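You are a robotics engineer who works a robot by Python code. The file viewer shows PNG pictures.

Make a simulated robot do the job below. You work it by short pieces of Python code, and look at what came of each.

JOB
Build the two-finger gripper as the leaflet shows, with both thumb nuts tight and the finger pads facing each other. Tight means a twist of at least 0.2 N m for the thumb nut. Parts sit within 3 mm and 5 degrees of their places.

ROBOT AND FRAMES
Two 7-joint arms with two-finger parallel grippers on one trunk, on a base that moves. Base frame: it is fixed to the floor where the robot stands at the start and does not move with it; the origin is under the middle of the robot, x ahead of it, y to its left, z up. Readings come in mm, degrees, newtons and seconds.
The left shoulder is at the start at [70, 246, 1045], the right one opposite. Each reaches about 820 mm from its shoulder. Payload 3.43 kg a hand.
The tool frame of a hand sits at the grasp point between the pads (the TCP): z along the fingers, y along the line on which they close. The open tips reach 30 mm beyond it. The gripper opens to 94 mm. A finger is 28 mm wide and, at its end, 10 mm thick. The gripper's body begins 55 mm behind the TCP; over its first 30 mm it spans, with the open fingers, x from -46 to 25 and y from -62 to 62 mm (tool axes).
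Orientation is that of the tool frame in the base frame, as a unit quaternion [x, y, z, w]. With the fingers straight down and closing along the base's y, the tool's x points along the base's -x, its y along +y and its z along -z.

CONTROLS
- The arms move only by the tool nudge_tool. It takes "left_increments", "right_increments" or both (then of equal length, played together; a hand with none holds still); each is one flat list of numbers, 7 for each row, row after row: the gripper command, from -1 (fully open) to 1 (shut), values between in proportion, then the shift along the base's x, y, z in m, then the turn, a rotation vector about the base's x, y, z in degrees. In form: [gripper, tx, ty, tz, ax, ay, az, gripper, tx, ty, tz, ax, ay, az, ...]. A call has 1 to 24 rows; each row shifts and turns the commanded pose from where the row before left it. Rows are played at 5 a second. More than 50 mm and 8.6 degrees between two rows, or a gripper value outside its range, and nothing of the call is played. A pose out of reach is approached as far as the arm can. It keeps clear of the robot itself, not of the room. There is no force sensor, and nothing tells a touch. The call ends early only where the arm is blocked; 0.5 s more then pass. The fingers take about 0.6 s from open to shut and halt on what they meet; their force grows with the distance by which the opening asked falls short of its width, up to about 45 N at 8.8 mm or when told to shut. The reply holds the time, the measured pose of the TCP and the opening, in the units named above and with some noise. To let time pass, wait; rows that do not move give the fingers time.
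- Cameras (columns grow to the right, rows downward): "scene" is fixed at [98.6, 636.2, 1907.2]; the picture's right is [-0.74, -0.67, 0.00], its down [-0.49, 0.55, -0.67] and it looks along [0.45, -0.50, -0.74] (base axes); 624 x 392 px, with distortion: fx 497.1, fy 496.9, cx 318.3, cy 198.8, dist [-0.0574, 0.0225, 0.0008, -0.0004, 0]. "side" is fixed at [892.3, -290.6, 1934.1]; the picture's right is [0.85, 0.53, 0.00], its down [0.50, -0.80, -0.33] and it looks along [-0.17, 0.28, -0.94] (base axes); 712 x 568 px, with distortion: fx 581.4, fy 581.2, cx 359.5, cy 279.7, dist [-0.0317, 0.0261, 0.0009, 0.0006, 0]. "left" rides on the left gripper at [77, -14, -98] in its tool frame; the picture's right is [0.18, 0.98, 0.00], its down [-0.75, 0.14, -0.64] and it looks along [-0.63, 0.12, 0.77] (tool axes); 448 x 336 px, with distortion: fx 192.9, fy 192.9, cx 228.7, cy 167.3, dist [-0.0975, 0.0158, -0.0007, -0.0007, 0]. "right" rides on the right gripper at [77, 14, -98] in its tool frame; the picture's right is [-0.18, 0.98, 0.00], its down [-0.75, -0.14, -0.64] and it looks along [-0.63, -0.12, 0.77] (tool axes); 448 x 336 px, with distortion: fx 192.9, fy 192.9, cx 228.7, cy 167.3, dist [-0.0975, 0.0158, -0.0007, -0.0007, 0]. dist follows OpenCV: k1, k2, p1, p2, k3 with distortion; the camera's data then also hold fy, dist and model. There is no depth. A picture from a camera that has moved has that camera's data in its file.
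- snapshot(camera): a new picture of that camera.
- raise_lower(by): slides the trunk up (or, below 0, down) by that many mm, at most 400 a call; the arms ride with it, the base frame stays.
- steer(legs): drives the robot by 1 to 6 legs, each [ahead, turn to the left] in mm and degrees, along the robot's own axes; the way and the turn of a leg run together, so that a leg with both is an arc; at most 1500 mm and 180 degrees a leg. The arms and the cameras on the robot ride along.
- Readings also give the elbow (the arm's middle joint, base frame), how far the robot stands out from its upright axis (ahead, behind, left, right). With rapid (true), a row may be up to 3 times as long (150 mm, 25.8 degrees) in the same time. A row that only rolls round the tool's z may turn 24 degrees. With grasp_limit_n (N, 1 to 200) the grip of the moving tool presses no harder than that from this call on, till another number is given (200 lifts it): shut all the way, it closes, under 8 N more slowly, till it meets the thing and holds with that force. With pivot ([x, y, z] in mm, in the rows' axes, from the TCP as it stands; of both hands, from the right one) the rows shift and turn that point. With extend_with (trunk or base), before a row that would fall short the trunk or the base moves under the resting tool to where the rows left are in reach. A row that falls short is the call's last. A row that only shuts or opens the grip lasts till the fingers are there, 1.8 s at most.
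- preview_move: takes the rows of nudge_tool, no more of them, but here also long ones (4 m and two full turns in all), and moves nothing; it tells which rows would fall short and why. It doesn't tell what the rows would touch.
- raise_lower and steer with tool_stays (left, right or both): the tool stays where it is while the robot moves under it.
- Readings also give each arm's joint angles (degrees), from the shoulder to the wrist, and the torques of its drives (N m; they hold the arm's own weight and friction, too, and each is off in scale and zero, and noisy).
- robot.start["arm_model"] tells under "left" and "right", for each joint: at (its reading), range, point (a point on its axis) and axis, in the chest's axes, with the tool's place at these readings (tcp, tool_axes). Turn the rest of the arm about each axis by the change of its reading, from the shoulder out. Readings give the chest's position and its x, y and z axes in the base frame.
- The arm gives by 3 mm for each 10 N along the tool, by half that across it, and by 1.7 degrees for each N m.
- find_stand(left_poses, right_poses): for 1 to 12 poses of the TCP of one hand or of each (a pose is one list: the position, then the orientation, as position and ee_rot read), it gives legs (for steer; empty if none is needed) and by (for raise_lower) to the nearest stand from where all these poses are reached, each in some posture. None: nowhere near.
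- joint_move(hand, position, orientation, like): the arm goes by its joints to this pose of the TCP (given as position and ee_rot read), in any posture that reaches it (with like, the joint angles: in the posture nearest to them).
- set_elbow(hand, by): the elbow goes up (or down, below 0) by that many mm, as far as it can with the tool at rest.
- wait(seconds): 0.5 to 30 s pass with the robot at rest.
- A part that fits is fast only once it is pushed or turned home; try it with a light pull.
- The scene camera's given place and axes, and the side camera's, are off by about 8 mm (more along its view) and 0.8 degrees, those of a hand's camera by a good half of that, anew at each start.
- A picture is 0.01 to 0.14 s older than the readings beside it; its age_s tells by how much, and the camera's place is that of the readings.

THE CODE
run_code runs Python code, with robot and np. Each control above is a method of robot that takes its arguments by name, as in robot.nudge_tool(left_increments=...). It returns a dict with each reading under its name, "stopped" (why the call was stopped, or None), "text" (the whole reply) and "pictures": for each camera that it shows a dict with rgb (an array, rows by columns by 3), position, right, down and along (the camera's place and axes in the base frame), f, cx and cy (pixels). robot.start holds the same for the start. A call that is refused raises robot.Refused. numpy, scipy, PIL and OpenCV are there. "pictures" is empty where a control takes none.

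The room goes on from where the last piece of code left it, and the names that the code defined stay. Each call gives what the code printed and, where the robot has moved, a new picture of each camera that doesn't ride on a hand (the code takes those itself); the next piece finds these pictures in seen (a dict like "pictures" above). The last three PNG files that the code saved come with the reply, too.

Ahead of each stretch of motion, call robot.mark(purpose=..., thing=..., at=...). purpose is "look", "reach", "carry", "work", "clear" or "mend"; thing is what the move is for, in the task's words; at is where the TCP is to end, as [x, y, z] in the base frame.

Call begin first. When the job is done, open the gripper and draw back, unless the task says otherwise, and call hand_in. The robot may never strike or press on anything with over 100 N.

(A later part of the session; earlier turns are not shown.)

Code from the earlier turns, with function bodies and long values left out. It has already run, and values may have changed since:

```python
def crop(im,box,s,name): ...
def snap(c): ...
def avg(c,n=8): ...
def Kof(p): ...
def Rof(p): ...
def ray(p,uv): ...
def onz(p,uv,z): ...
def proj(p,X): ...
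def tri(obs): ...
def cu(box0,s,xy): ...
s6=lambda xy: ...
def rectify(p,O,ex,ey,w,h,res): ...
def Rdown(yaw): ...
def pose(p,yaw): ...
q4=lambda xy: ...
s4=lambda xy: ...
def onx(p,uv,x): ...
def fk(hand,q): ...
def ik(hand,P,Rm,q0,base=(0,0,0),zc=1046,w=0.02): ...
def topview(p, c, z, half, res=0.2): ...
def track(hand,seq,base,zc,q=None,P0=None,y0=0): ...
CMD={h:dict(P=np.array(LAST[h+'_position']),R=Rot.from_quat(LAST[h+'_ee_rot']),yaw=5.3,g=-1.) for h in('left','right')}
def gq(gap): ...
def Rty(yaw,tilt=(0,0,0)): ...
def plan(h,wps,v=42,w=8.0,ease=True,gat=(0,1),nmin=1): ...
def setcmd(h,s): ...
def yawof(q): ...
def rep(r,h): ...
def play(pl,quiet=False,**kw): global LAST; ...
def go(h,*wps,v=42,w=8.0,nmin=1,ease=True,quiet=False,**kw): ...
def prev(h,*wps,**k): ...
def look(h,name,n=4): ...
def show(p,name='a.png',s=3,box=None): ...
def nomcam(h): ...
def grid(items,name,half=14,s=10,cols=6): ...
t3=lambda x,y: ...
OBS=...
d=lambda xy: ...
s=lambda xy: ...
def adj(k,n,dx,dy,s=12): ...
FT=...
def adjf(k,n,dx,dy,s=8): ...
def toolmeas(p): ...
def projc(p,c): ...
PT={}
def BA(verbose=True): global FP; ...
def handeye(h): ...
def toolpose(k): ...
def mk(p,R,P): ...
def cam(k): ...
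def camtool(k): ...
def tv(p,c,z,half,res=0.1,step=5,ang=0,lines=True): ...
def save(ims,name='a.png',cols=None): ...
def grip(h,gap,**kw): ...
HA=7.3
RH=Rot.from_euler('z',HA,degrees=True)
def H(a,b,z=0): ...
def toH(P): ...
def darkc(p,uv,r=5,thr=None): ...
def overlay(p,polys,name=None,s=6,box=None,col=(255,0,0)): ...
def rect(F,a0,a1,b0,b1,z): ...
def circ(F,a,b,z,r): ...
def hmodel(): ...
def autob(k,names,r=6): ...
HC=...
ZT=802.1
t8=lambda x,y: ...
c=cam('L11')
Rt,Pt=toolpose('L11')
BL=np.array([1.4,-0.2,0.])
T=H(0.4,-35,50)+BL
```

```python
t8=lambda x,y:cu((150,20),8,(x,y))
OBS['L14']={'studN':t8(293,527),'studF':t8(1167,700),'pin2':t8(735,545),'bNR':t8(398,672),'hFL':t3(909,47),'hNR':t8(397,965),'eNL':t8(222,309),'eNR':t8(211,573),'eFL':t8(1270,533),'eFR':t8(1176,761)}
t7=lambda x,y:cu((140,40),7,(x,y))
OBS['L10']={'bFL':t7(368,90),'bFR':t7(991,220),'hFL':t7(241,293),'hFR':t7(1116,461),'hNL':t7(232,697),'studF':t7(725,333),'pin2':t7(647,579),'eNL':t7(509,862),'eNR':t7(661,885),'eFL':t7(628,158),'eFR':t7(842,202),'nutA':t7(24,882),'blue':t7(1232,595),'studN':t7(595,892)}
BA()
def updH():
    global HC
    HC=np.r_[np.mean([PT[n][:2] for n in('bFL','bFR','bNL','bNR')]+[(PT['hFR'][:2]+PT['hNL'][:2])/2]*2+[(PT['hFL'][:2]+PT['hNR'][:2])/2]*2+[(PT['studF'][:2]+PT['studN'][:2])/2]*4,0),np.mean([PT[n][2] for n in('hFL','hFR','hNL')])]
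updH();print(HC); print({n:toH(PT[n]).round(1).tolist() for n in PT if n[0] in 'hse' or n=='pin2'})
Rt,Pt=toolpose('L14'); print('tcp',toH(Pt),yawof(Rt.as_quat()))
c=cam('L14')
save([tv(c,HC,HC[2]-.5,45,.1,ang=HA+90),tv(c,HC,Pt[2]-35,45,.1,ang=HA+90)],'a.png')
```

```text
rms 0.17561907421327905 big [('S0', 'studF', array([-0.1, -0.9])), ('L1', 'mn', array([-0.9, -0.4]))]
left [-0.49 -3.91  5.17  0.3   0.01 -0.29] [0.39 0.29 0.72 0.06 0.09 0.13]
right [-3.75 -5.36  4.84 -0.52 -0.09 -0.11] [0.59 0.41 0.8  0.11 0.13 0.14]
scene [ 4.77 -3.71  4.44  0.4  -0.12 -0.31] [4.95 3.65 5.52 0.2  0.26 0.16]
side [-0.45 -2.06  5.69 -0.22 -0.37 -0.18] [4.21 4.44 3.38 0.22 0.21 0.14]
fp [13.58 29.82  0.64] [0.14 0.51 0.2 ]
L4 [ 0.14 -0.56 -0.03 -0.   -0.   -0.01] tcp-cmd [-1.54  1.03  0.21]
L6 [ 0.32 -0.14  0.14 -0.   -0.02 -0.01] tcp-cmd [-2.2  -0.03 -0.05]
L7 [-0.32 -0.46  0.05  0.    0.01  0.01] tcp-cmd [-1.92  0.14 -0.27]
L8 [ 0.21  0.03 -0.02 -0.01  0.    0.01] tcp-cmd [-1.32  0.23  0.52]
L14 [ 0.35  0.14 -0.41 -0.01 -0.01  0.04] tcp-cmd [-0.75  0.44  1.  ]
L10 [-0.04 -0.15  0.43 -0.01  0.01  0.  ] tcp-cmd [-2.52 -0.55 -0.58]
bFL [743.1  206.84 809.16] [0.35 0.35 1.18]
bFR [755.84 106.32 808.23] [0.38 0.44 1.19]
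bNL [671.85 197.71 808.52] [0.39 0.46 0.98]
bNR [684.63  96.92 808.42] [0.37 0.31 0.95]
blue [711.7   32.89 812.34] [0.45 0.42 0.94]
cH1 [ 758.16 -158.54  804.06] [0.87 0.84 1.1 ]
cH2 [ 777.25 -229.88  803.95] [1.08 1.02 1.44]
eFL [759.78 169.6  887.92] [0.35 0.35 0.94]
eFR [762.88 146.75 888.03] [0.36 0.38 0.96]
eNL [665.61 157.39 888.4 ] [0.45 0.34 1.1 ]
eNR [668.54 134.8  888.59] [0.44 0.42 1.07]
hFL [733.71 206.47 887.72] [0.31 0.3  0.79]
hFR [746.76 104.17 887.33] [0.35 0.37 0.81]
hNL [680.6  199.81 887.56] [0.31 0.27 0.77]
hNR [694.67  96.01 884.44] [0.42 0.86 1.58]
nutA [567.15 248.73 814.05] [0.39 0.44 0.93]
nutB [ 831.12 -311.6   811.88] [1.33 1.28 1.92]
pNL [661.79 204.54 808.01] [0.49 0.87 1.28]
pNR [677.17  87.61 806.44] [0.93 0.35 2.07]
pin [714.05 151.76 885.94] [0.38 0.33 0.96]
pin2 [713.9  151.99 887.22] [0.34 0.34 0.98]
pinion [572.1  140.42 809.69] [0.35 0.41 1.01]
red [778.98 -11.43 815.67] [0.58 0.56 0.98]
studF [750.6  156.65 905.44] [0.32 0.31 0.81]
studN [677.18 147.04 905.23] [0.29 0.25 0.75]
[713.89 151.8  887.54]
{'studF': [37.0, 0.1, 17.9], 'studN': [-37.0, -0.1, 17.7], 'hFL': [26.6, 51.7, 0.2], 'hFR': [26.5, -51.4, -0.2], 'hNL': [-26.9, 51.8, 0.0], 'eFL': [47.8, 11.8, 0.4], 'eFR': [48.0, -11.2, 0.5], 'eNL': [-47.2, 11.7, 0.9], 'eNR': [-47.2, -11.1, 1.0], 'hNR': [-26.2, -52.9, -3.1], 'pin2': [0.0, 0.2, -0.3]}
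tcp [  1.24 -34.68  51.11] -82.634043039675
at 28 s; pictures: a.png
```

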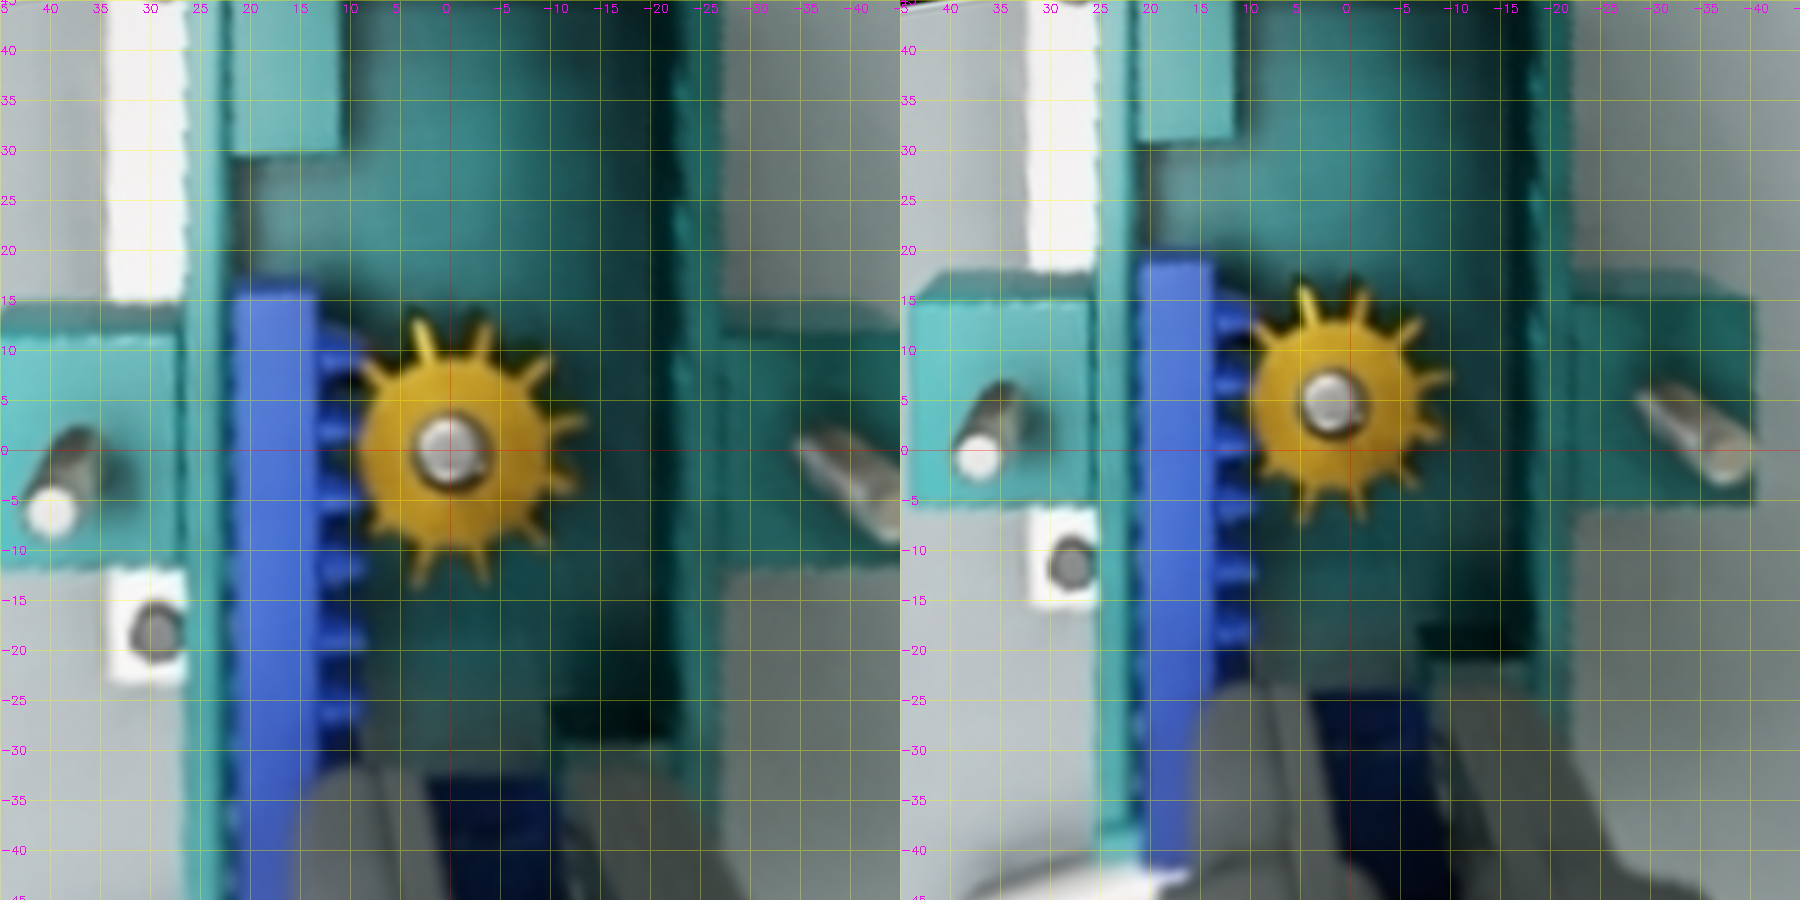

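```python
del OBS['L14']['hNR']
P=CMD['left']['P']+RH.apply([-0.8,-0.1,0])
go('left',(P+[0,0,-6],),(P+[0,0,-16.3],),v=3.5,ease=False)
look('left','L15')
c=cam('L15'); print(toH(toolpose('L15')[1]))
save([tv(c,HC,HC[2]-.5,45,.08,ang=HA+90)],'a.png')
```

```text
left t 29.1 cmd [719.5 116.9 921.3] 277.3 err [-0.9  0.3  1.4] [-0.   0.2  0.1] gap 10.5 q [101.3, 28.9, 72.3, 102.9, 70.4, 91.0, 136.6] tq [15.73, -0.56, 9.65, -0.75, -0.09, 0.07, 0.12] 
[  0.02 -34.84  35.35]
at 29 s; pictures: scene, side, a.png
```

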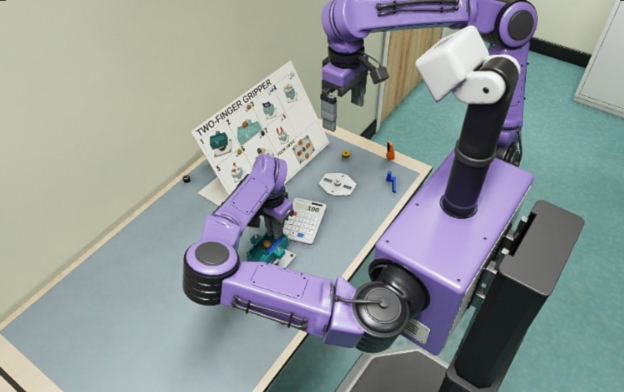

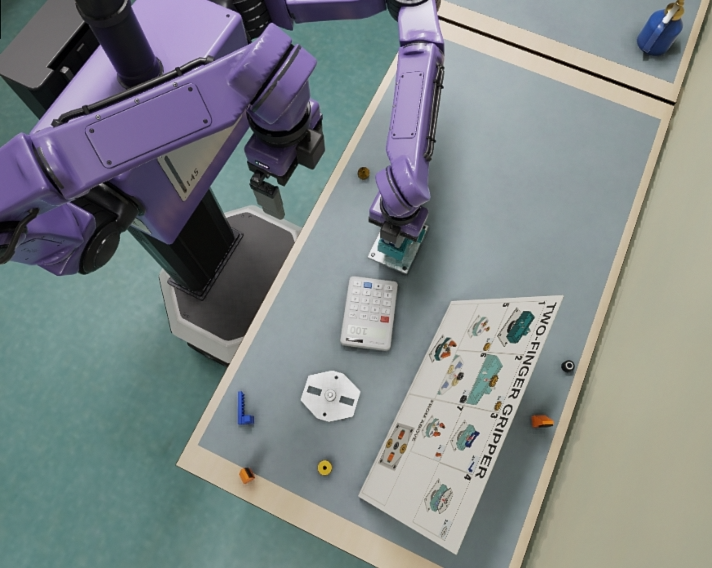

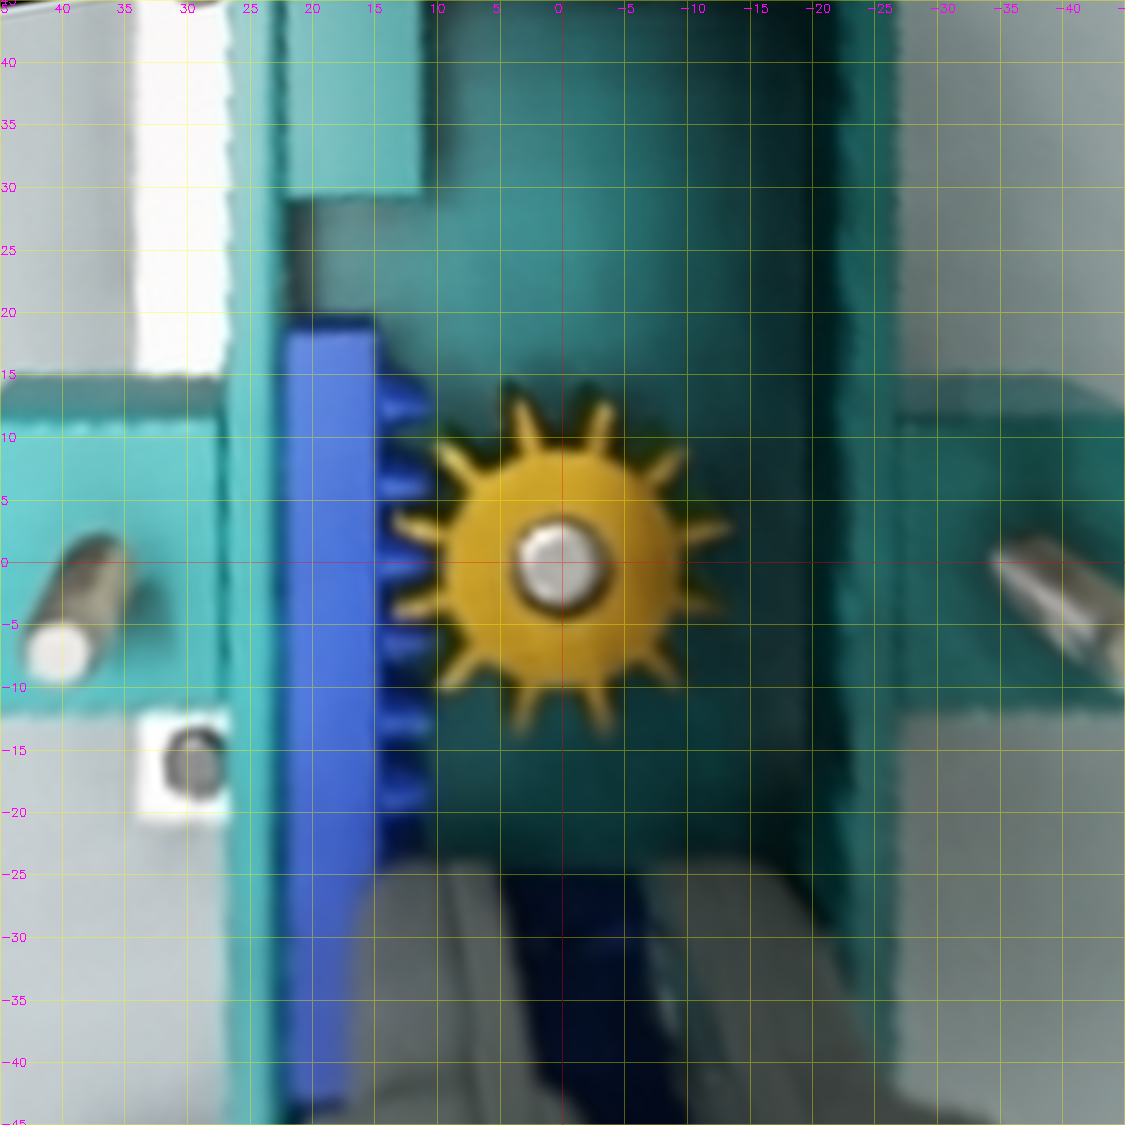

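```python
P=CMD['left']['P']
go('left',(P+[0,0,-0.8],),(P+RH.apply([0.1,3.4,-0.8]),),v=1.5,ease=False)
look('left','L16')
c=cam('L16'); print(toH(toolpose('L16')[1]))
save([tv(c,HC,HC[2]-.5,45,.08,ang=HA+90)],'a.png')
```

```text
left t 30.2 cmd [719.2 120.3 920.5] 277.3 err [-1.1 -1.3  2.3] [0.2 0.2 0.1] gap 10.5 q [101.4, 29.2, 72.2, 103.1, 70.3, 90.9, 136.5] tq [14.15, 0.62, 8.53, -1.02, -0.1, 0.26, 0.05] 
[ -0.59 -34.02  35.22]
at 30 s; pictures: scene, side, a.png
```

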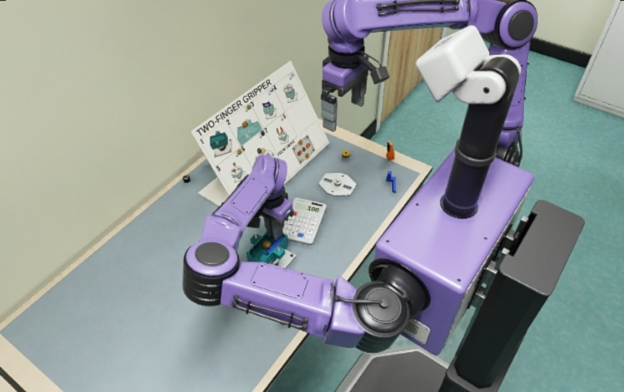

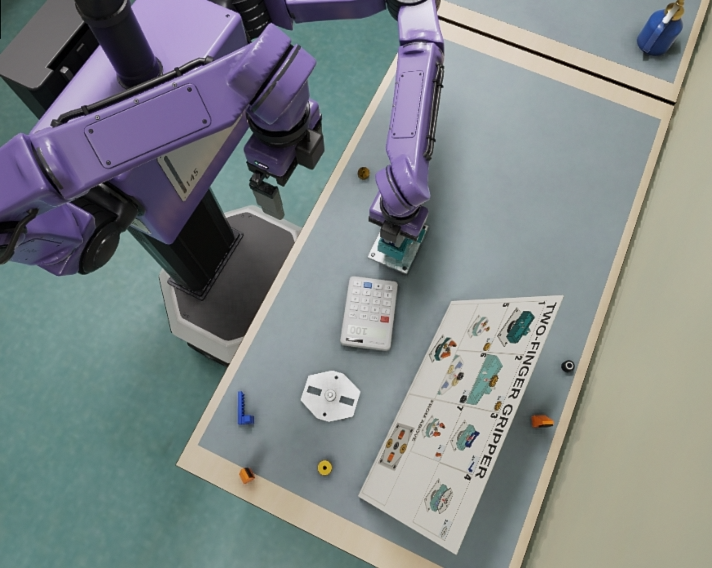

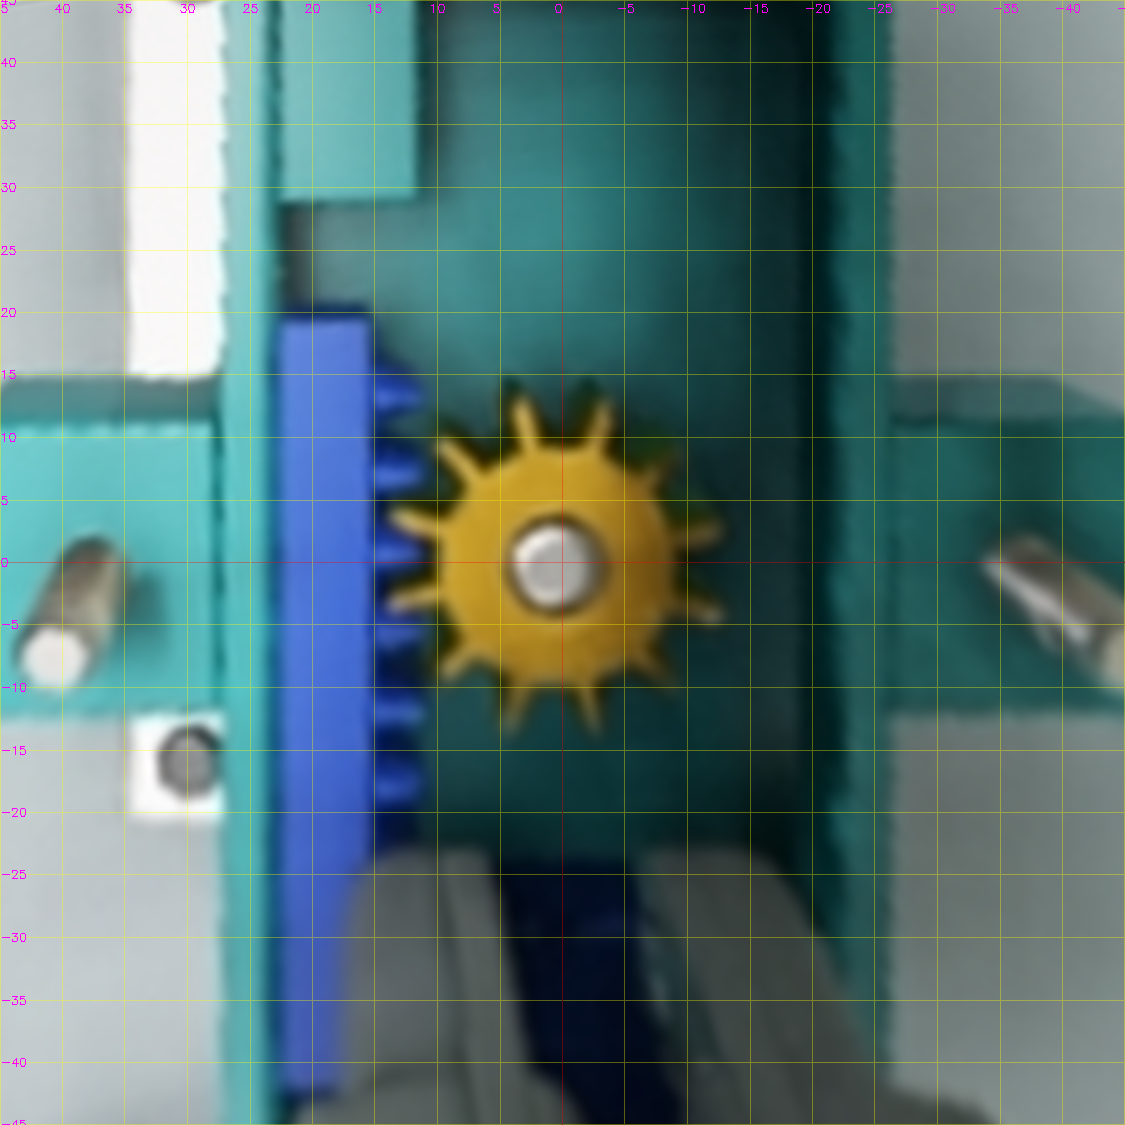

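```python
P=CMD['left']['P']
go('left',(P+[0,0,1.6],),nmin=2)
look('left','L17')
c=cam('L17'); print(toH(toolpose('L17')[1]))
save([tv(c,HC,HC[2]-.5,45,.08,ang=HA+90)],'a.png')
```

```text
left t 30.9 cmd [719.2 120.3 922.1] 277.3 err [-0.5 -1.3  0.9] [0.2 0.2 0.1] gap 10.5 q [101.4, 29.4, 72.2, 103.3, 70.4, 90.9, 136.5] tq [15.95, 0.25, 10.06, -0.38, 0.01, 0.15, 0.17] 
[  0.52 -31.98  35.1 ]
at 31 s; pictures: scene, side, a.png
```

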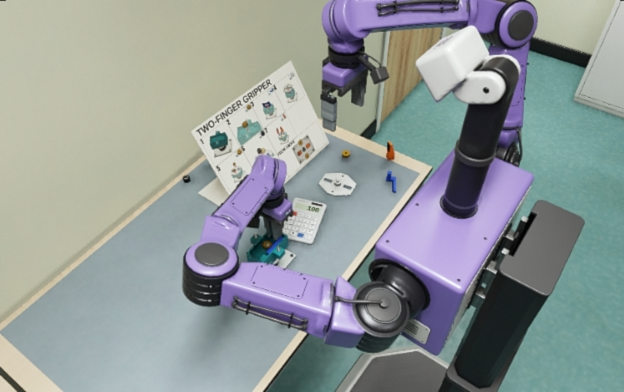

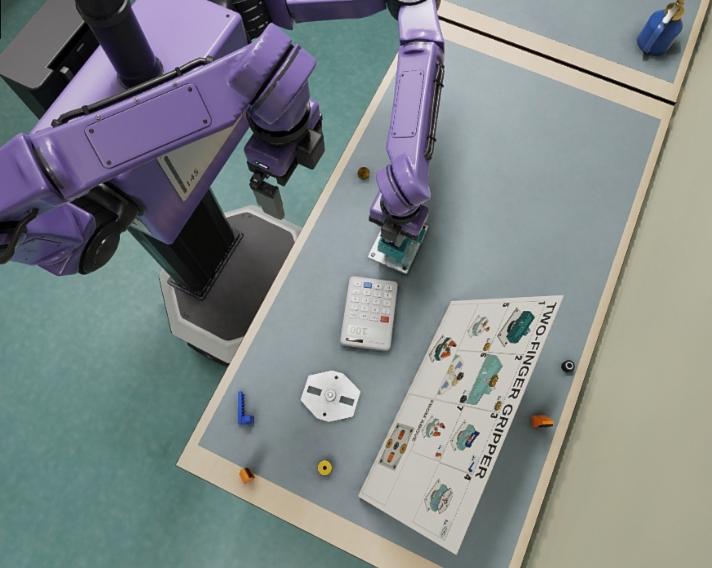

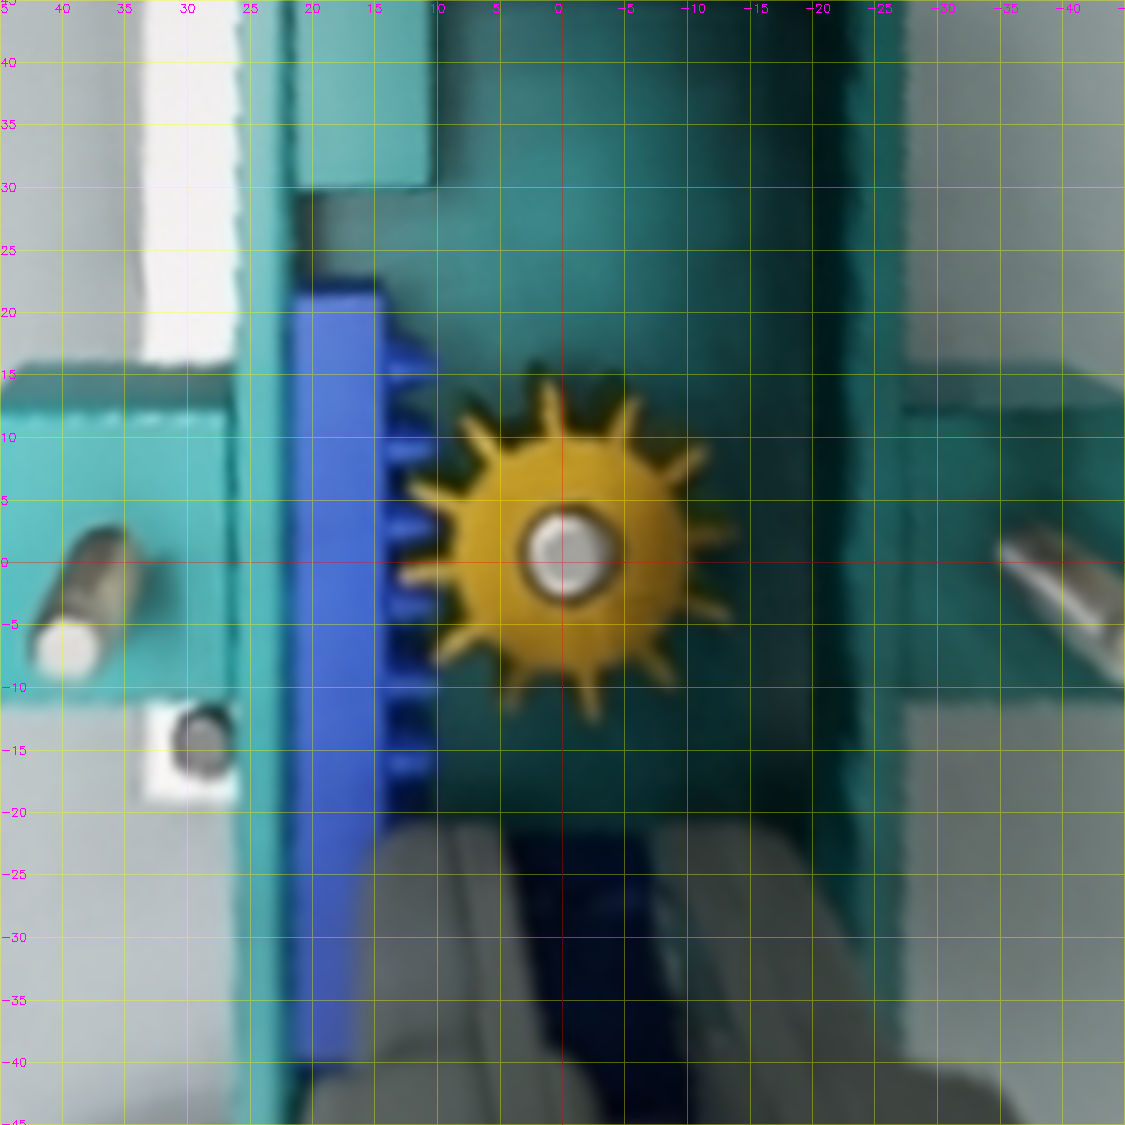

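```python
P=CMD['left']['P']+RH.apply([0,1.1,0])
go('left',(P,),quiet=True)
robot.mark(purpose='clear',thing='left rack',at=list(P+[0,0,45]))
go('left',(None,None,24),quiet=True)
go('left',(P+[0,0,40],),v=22,quiet=True)
look('left','L18')
robot.mark(purpose='reach',thing='right rack',at=[664,-314,845])
play({'left':plan('left',[((690,160,990),280),((570,290,970),290,40)]),'right':plan('right',[((675,-205,1010),-20,60)])})
look('right','R2'); show('R2','b.png')
c=cam('L18'); save([tv(c,HC,HC[2]-.5,52,.08,ang=HA+90)],'a.png')
```

```text
left t 35.6 cmd [570. 290. 970.] 290.0 err [-0.2 -1.6 -0.7] [-0.  -0.  -0.2] gap 40.0 q [118.9, 79.9, 63.8, 142.4, 61.2, 106.1, 132.0] tq [8.1, -4.32, 8.7, -0.3, -0.03, 0.08, 0.11] 
right t 35.6 cmd [ 675. -205. 1010.] -20.0 err [ 0.8 -1.3 -0.7] [ 0.4  0.1 -0.1] gap 60.2 q [144.6, 66.2, 41.8, 128.9, -42.9, -96.9, 107.4] tq [10.34, -6.1, 7.16, -2.08, -0.03, 0.07, 0.19]
at 36 s; pictures: scene, side, b.png, a.png
```

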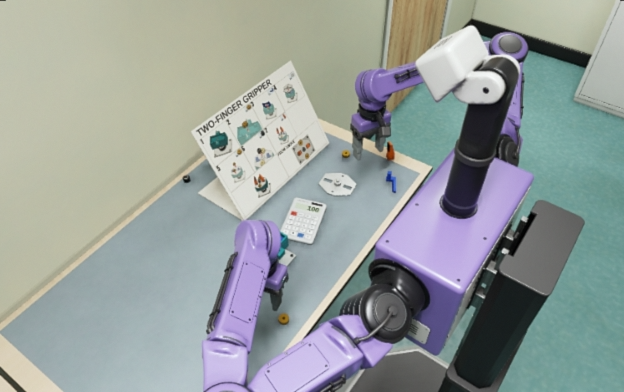

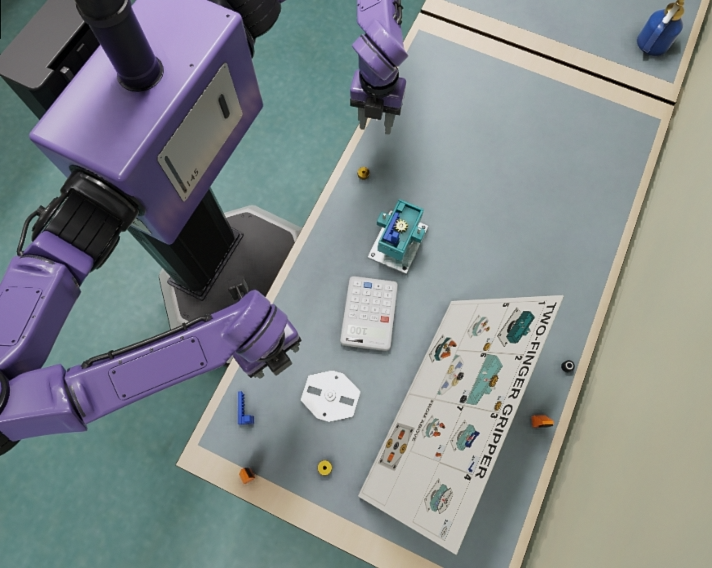

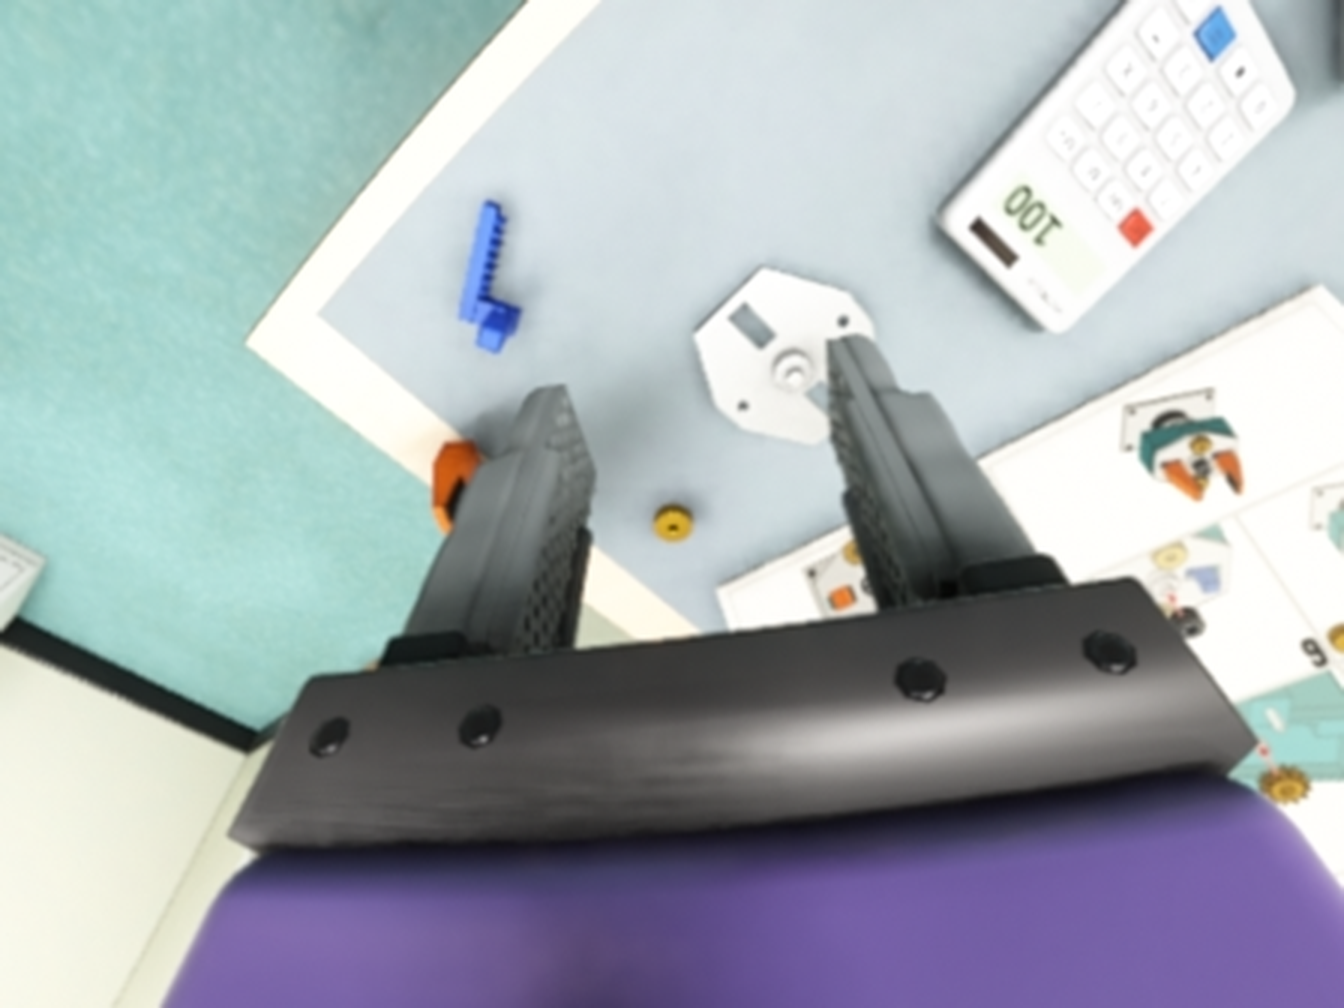

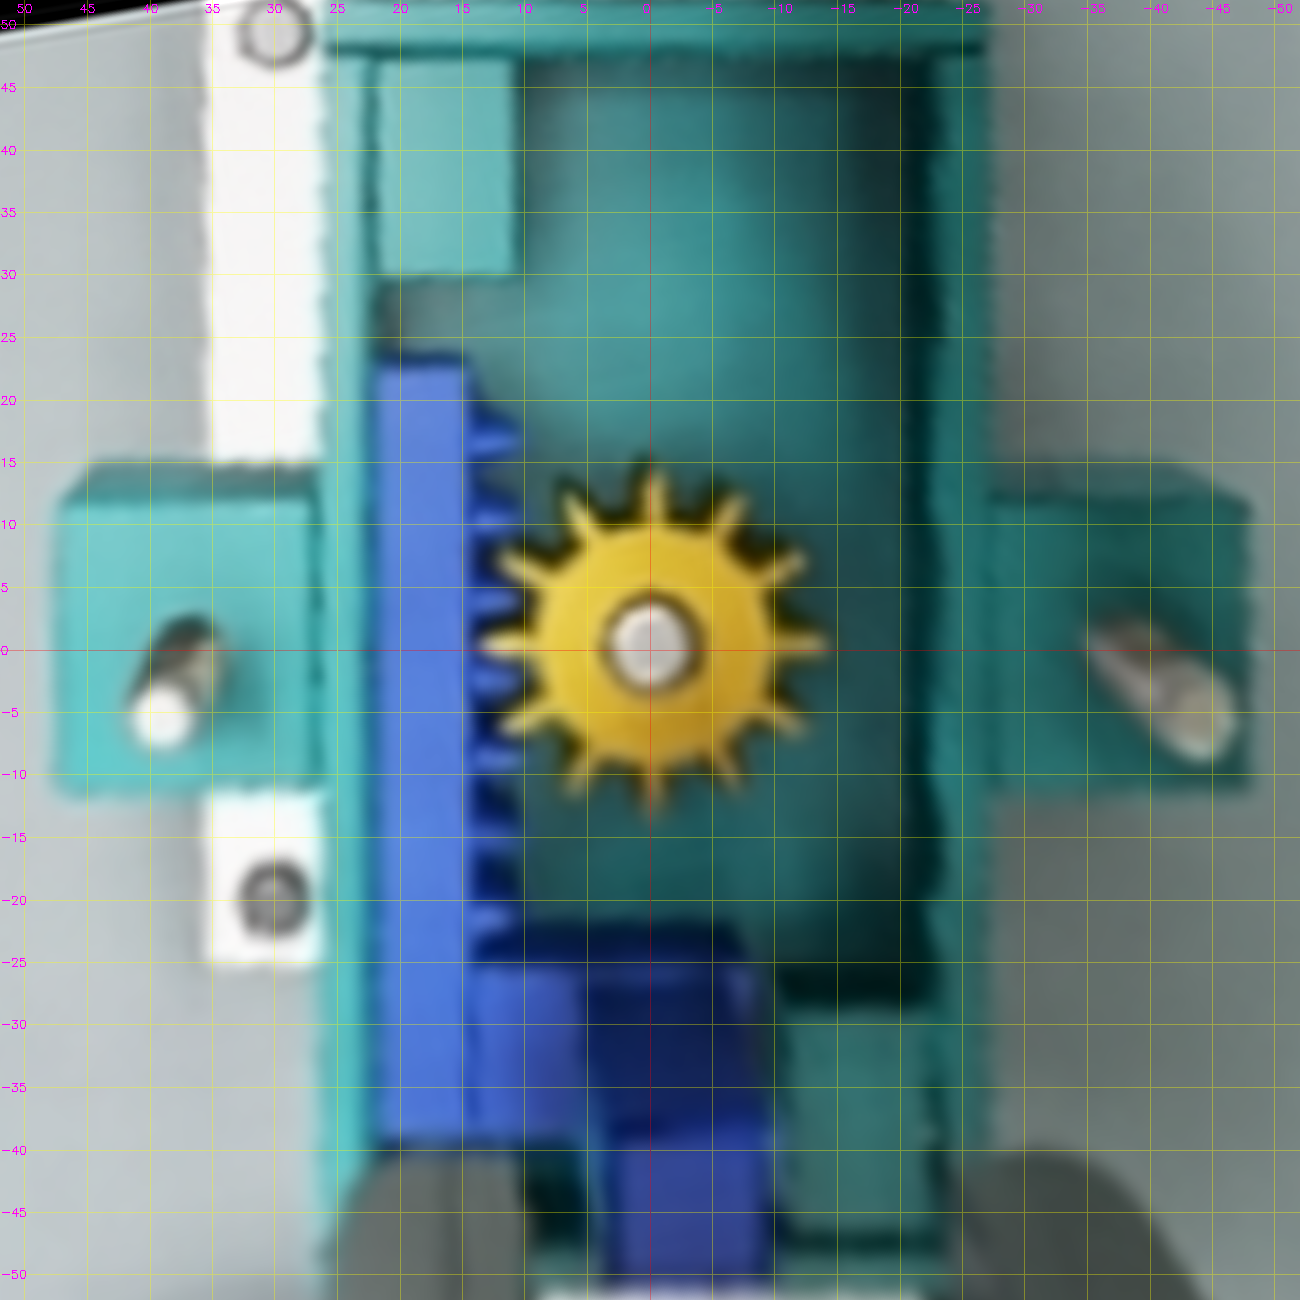

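```python
go('right',((664,-305,925),-50,36),((664.2,-314,893),-54.2,30))
look('right','R3'); show('R3','a.png')
OBS['R2']={'blue':t3(1216,31),'red':t3(1136,227),'cH1':t3(843,321),'cH2':t3(743,406),'nutB':t3(673,527),'tc':t3(245,345),'mc':t3(317,314),'r2post':t3(493,338),'r2end':t3(491,205)}
FT['R2']={'mn':t3(567,385),'mf':t3(596,471),'pn':t3(826,340)}
grid([('R2',uv,n) for n,uv in list(OBS['R2'].items())+list(FT['R2'].items())],'b.png',half=10,s=12)
```

```text
right t 37.5 cmd [ 664.2 -314.   893. ] -54.2 err [ 0.7 -1.4  1.4] [-0.1 -0.1  0. ] gap 30.4 q [145.7, 95.4, 24.3, 128.5, -68.0, -102.5, 127.6] tq [6.96, -9.08, 7.43, 0.9, -0.06, 0.07, 0.12]
at 38 s; pictures: scene, side, a.png, b.png
```

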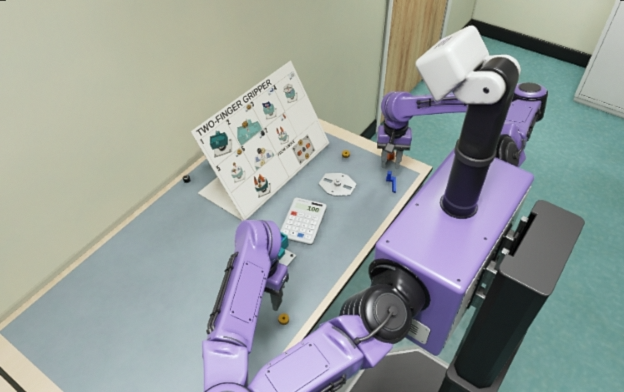

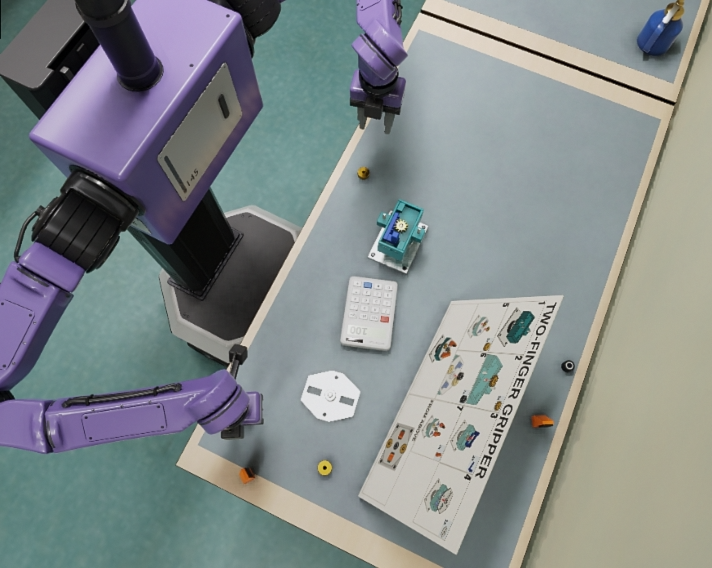

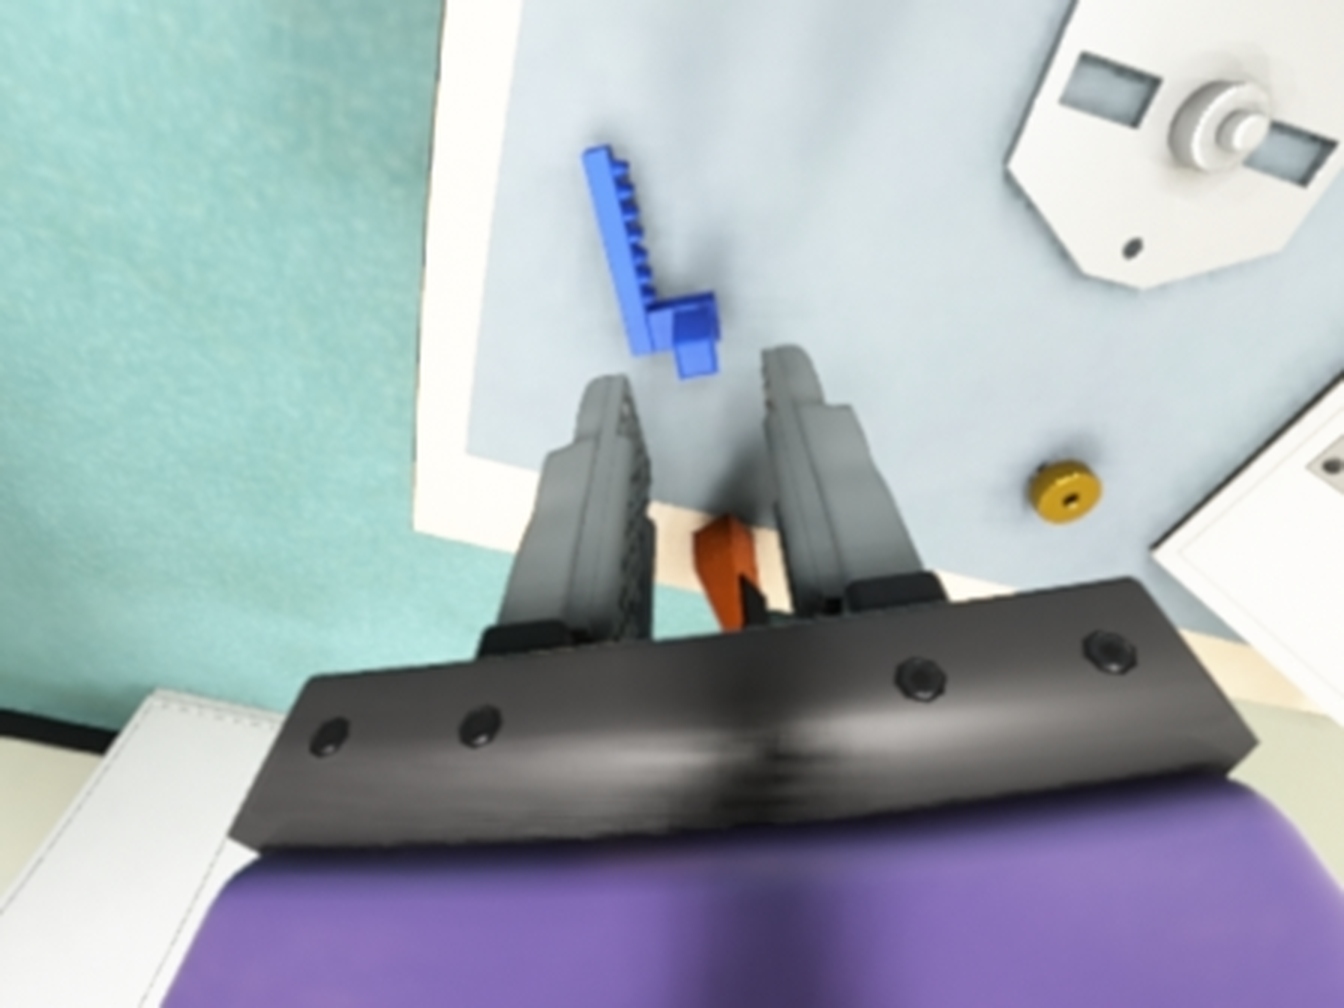

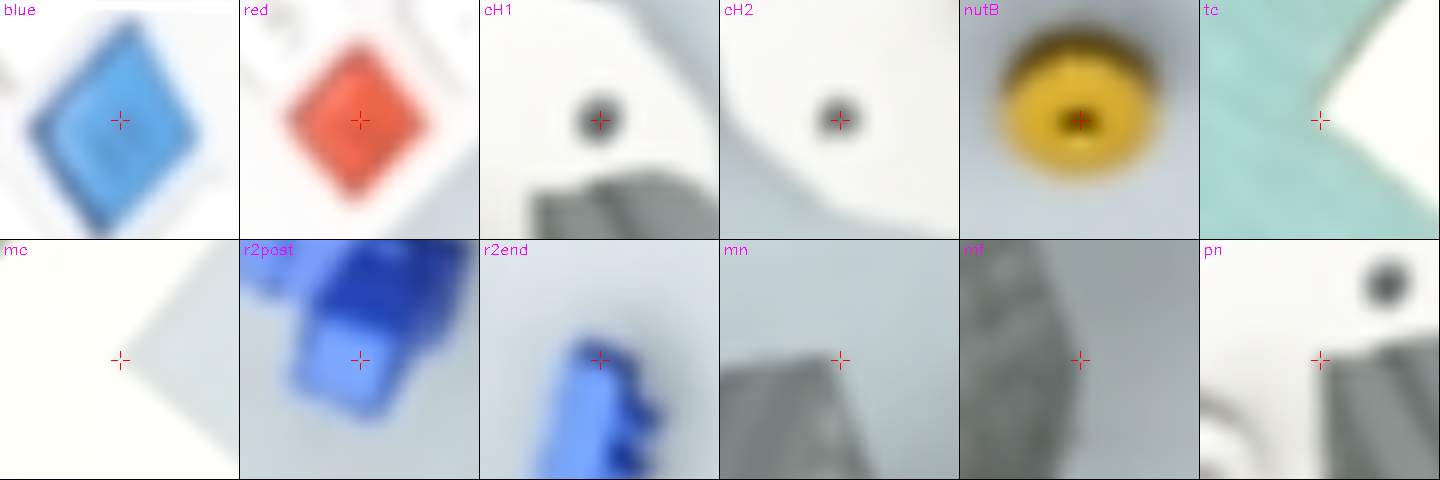

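```python
adj('R2','blue',-6,9);adj('R2','red',-3,1);adj('R2','cH1',-1,0);adj('R2','cH2',-1,-2);adj('R2','nutB',0,2);adj('R2','tc',-3,0);adj('R2','mc',0,0);adj('R2','r2post',-10,7);del OBS['R2']['r2end']
adjf('R2','mn',-9,-6,12);adjf('R2','pn',1,-3,12);adjf('R2','mf',0,0,12)
OBS['R3']={'cH2':t3(1132,248),'nutB':t3(1071,500),'tc':t3(414,530),'mc':t3(467,454),'r2post':t3(696,359)}
OBS['R1'].update({'tc':t3(219,185),'mc':t3(274,189)})
OBS['D0'].update({'tc':(176.3,464.8),'mc':(197.7,445.5)})
FT['R3']={'mn':t3(626,375),'pn':t3(762,351)}
grid([('R3',uv,n) for n,uv in list(OBS['R3'].items())+list(FT['R3'].items())]+[(k,OBS[k][n],k+n) for k in('R1','D0') for n in('tc','mc')],'b.png',half=10,s=12)
BA()
c=cam('R3'); Rt,Pt=toolpose('R3'); print(Pt,c['position'])
save([tv(c,(650,-296),810,45,.1,ang=125.8),tv(c,(664,-314),834,45,.1,ang=125.8)],'a.png')
```

```text
rms 0.1883755564088248 big [('S0', 'studF', array([-0.1, -0.9])), ('L1', 'mn', array([-0.9, -0.5]))]
left [-0.29 -4.07  4.69  0.3   0.   -0.4 ] [0.36 0.23 0.65 0.06 0.09 0.09]
right [-3.43 -5.3   4.45 -0.43 -0.11 -0.24] [0.45 0.3  0.69 0.09 0.11 0.09]
scene [ 2.9  -2.65  3.95  0.28 -0.16 -0.19] [4.81 3.43 5.42 0.2  0.25 0.12]
side [ 0.28 -3.34  4.68 -0.13 -0.37 -0.09] [4.1  3.81 2.42 0.19 0.21 0.09]
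fp [13.53 29.82  0.81] [0.12 0.5  0.15]
L7 [-0.35 -0.54  0.07  0.    0.01  0.01] tcp-cmd [-1.94  0.06 -0.25]
L8 [ 0.18 -0.04 -0.   -0.01  0.    0.01] tcp-cmd [-1.34  0.15  0.54]
L14 [ 0.55 -0.06 -0.37 -0.01 -0.01  0.04] tcp-cmd [-0.55  0.23  1.04]
L10 [-0.07 -0.23  0.47 -0.01  0.    0.  ] tcp-cmd [-2.55 -0.63 -0.54]
R2 [ 0.11  0.16 -0.38  0.03 -0.01  0.01] tcp-cmd [ 0.94 -1.2  -0.85]
R3 [-0.24  0.39 -0.48  0.    0.02  0.04] tcp-cmd [ 0.26  0.03 -0.07]
bFL [743.14 206.88 809.46] [0.34 0.32 1.14]
bFR [756.07 106.3  808.53] [0.32 0.39 1.14]
bNL [671.82 197.57 808.93] [0.39 0.46 0.93]
bNR [684.8   96.78 808.81] [0.33 0.28 0.9 ]
blue [712.08  32.74 812.73] [0.32 0.34 0.82]
cH1 [ 758.9  -158.74  804.65] [0.51 0.5  0.93]
cH2 [ 778.1  -229.99  804.92] [0.62 0.5  1.04]
eFL [759.91 169.65 888.26] [0.34 0.31 0.91]
eFR [763.05 146.78 888.37] [0.33 0.34 0.93]
eNL [665.64 157.25 888.74] [0.45 0.34 1.07]
eNR [668.61 134.64 888.92] [0.44 0.41 1.04]
hFL [733.74 206.51 888.07] [0.3  0.27 0.75]
hFR [747.01 104.14 887.73] [0.29 0.33 0.76]
hNL [680.6  199.74 887.95] [0.31 0.26 0.72]
mc [ 606.74 -406.47  796.7 ] [0.67 1.13 1.63]
nutA [566.99 248.46 814.37] [0.37 0.4  0.87]
nutB [ 831.93 -310.92  814.96] [0.81 0.67 1.17]
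pNL [661.76 204.41 808.39] [0.49 0.87 1.25]
pNR [677.4   87.46 806.74] [0.91 0.33 2.05]
pin [714.14 151.7  886.26] [0.37 0.32 0.91]
pin2 [714.   151.93 887.56] [0.33 0.33 0.95]
pinion [572.16 140.09 810.06] [0.32 0.36 0.95]
r2post [ 665.23 -317.44  827.2 ] [1.59 3.16 6.86]
red [779.38 -11.33 816.36] [0.39 0.4  0.84]
studF [750.74 156.65 905.78] [0.3  0.27 0.78]
studN [677.26 146.92 905.63] [0.28 0.24 0.7 ]
tc [ 594.25 -455.6   800.35] [0.75 1.26 1.55]
[ 664.46 -313.97  892.93] [ 628.26 -249.18  986.37]
at 38 s; pictures: b.png, a.png
```

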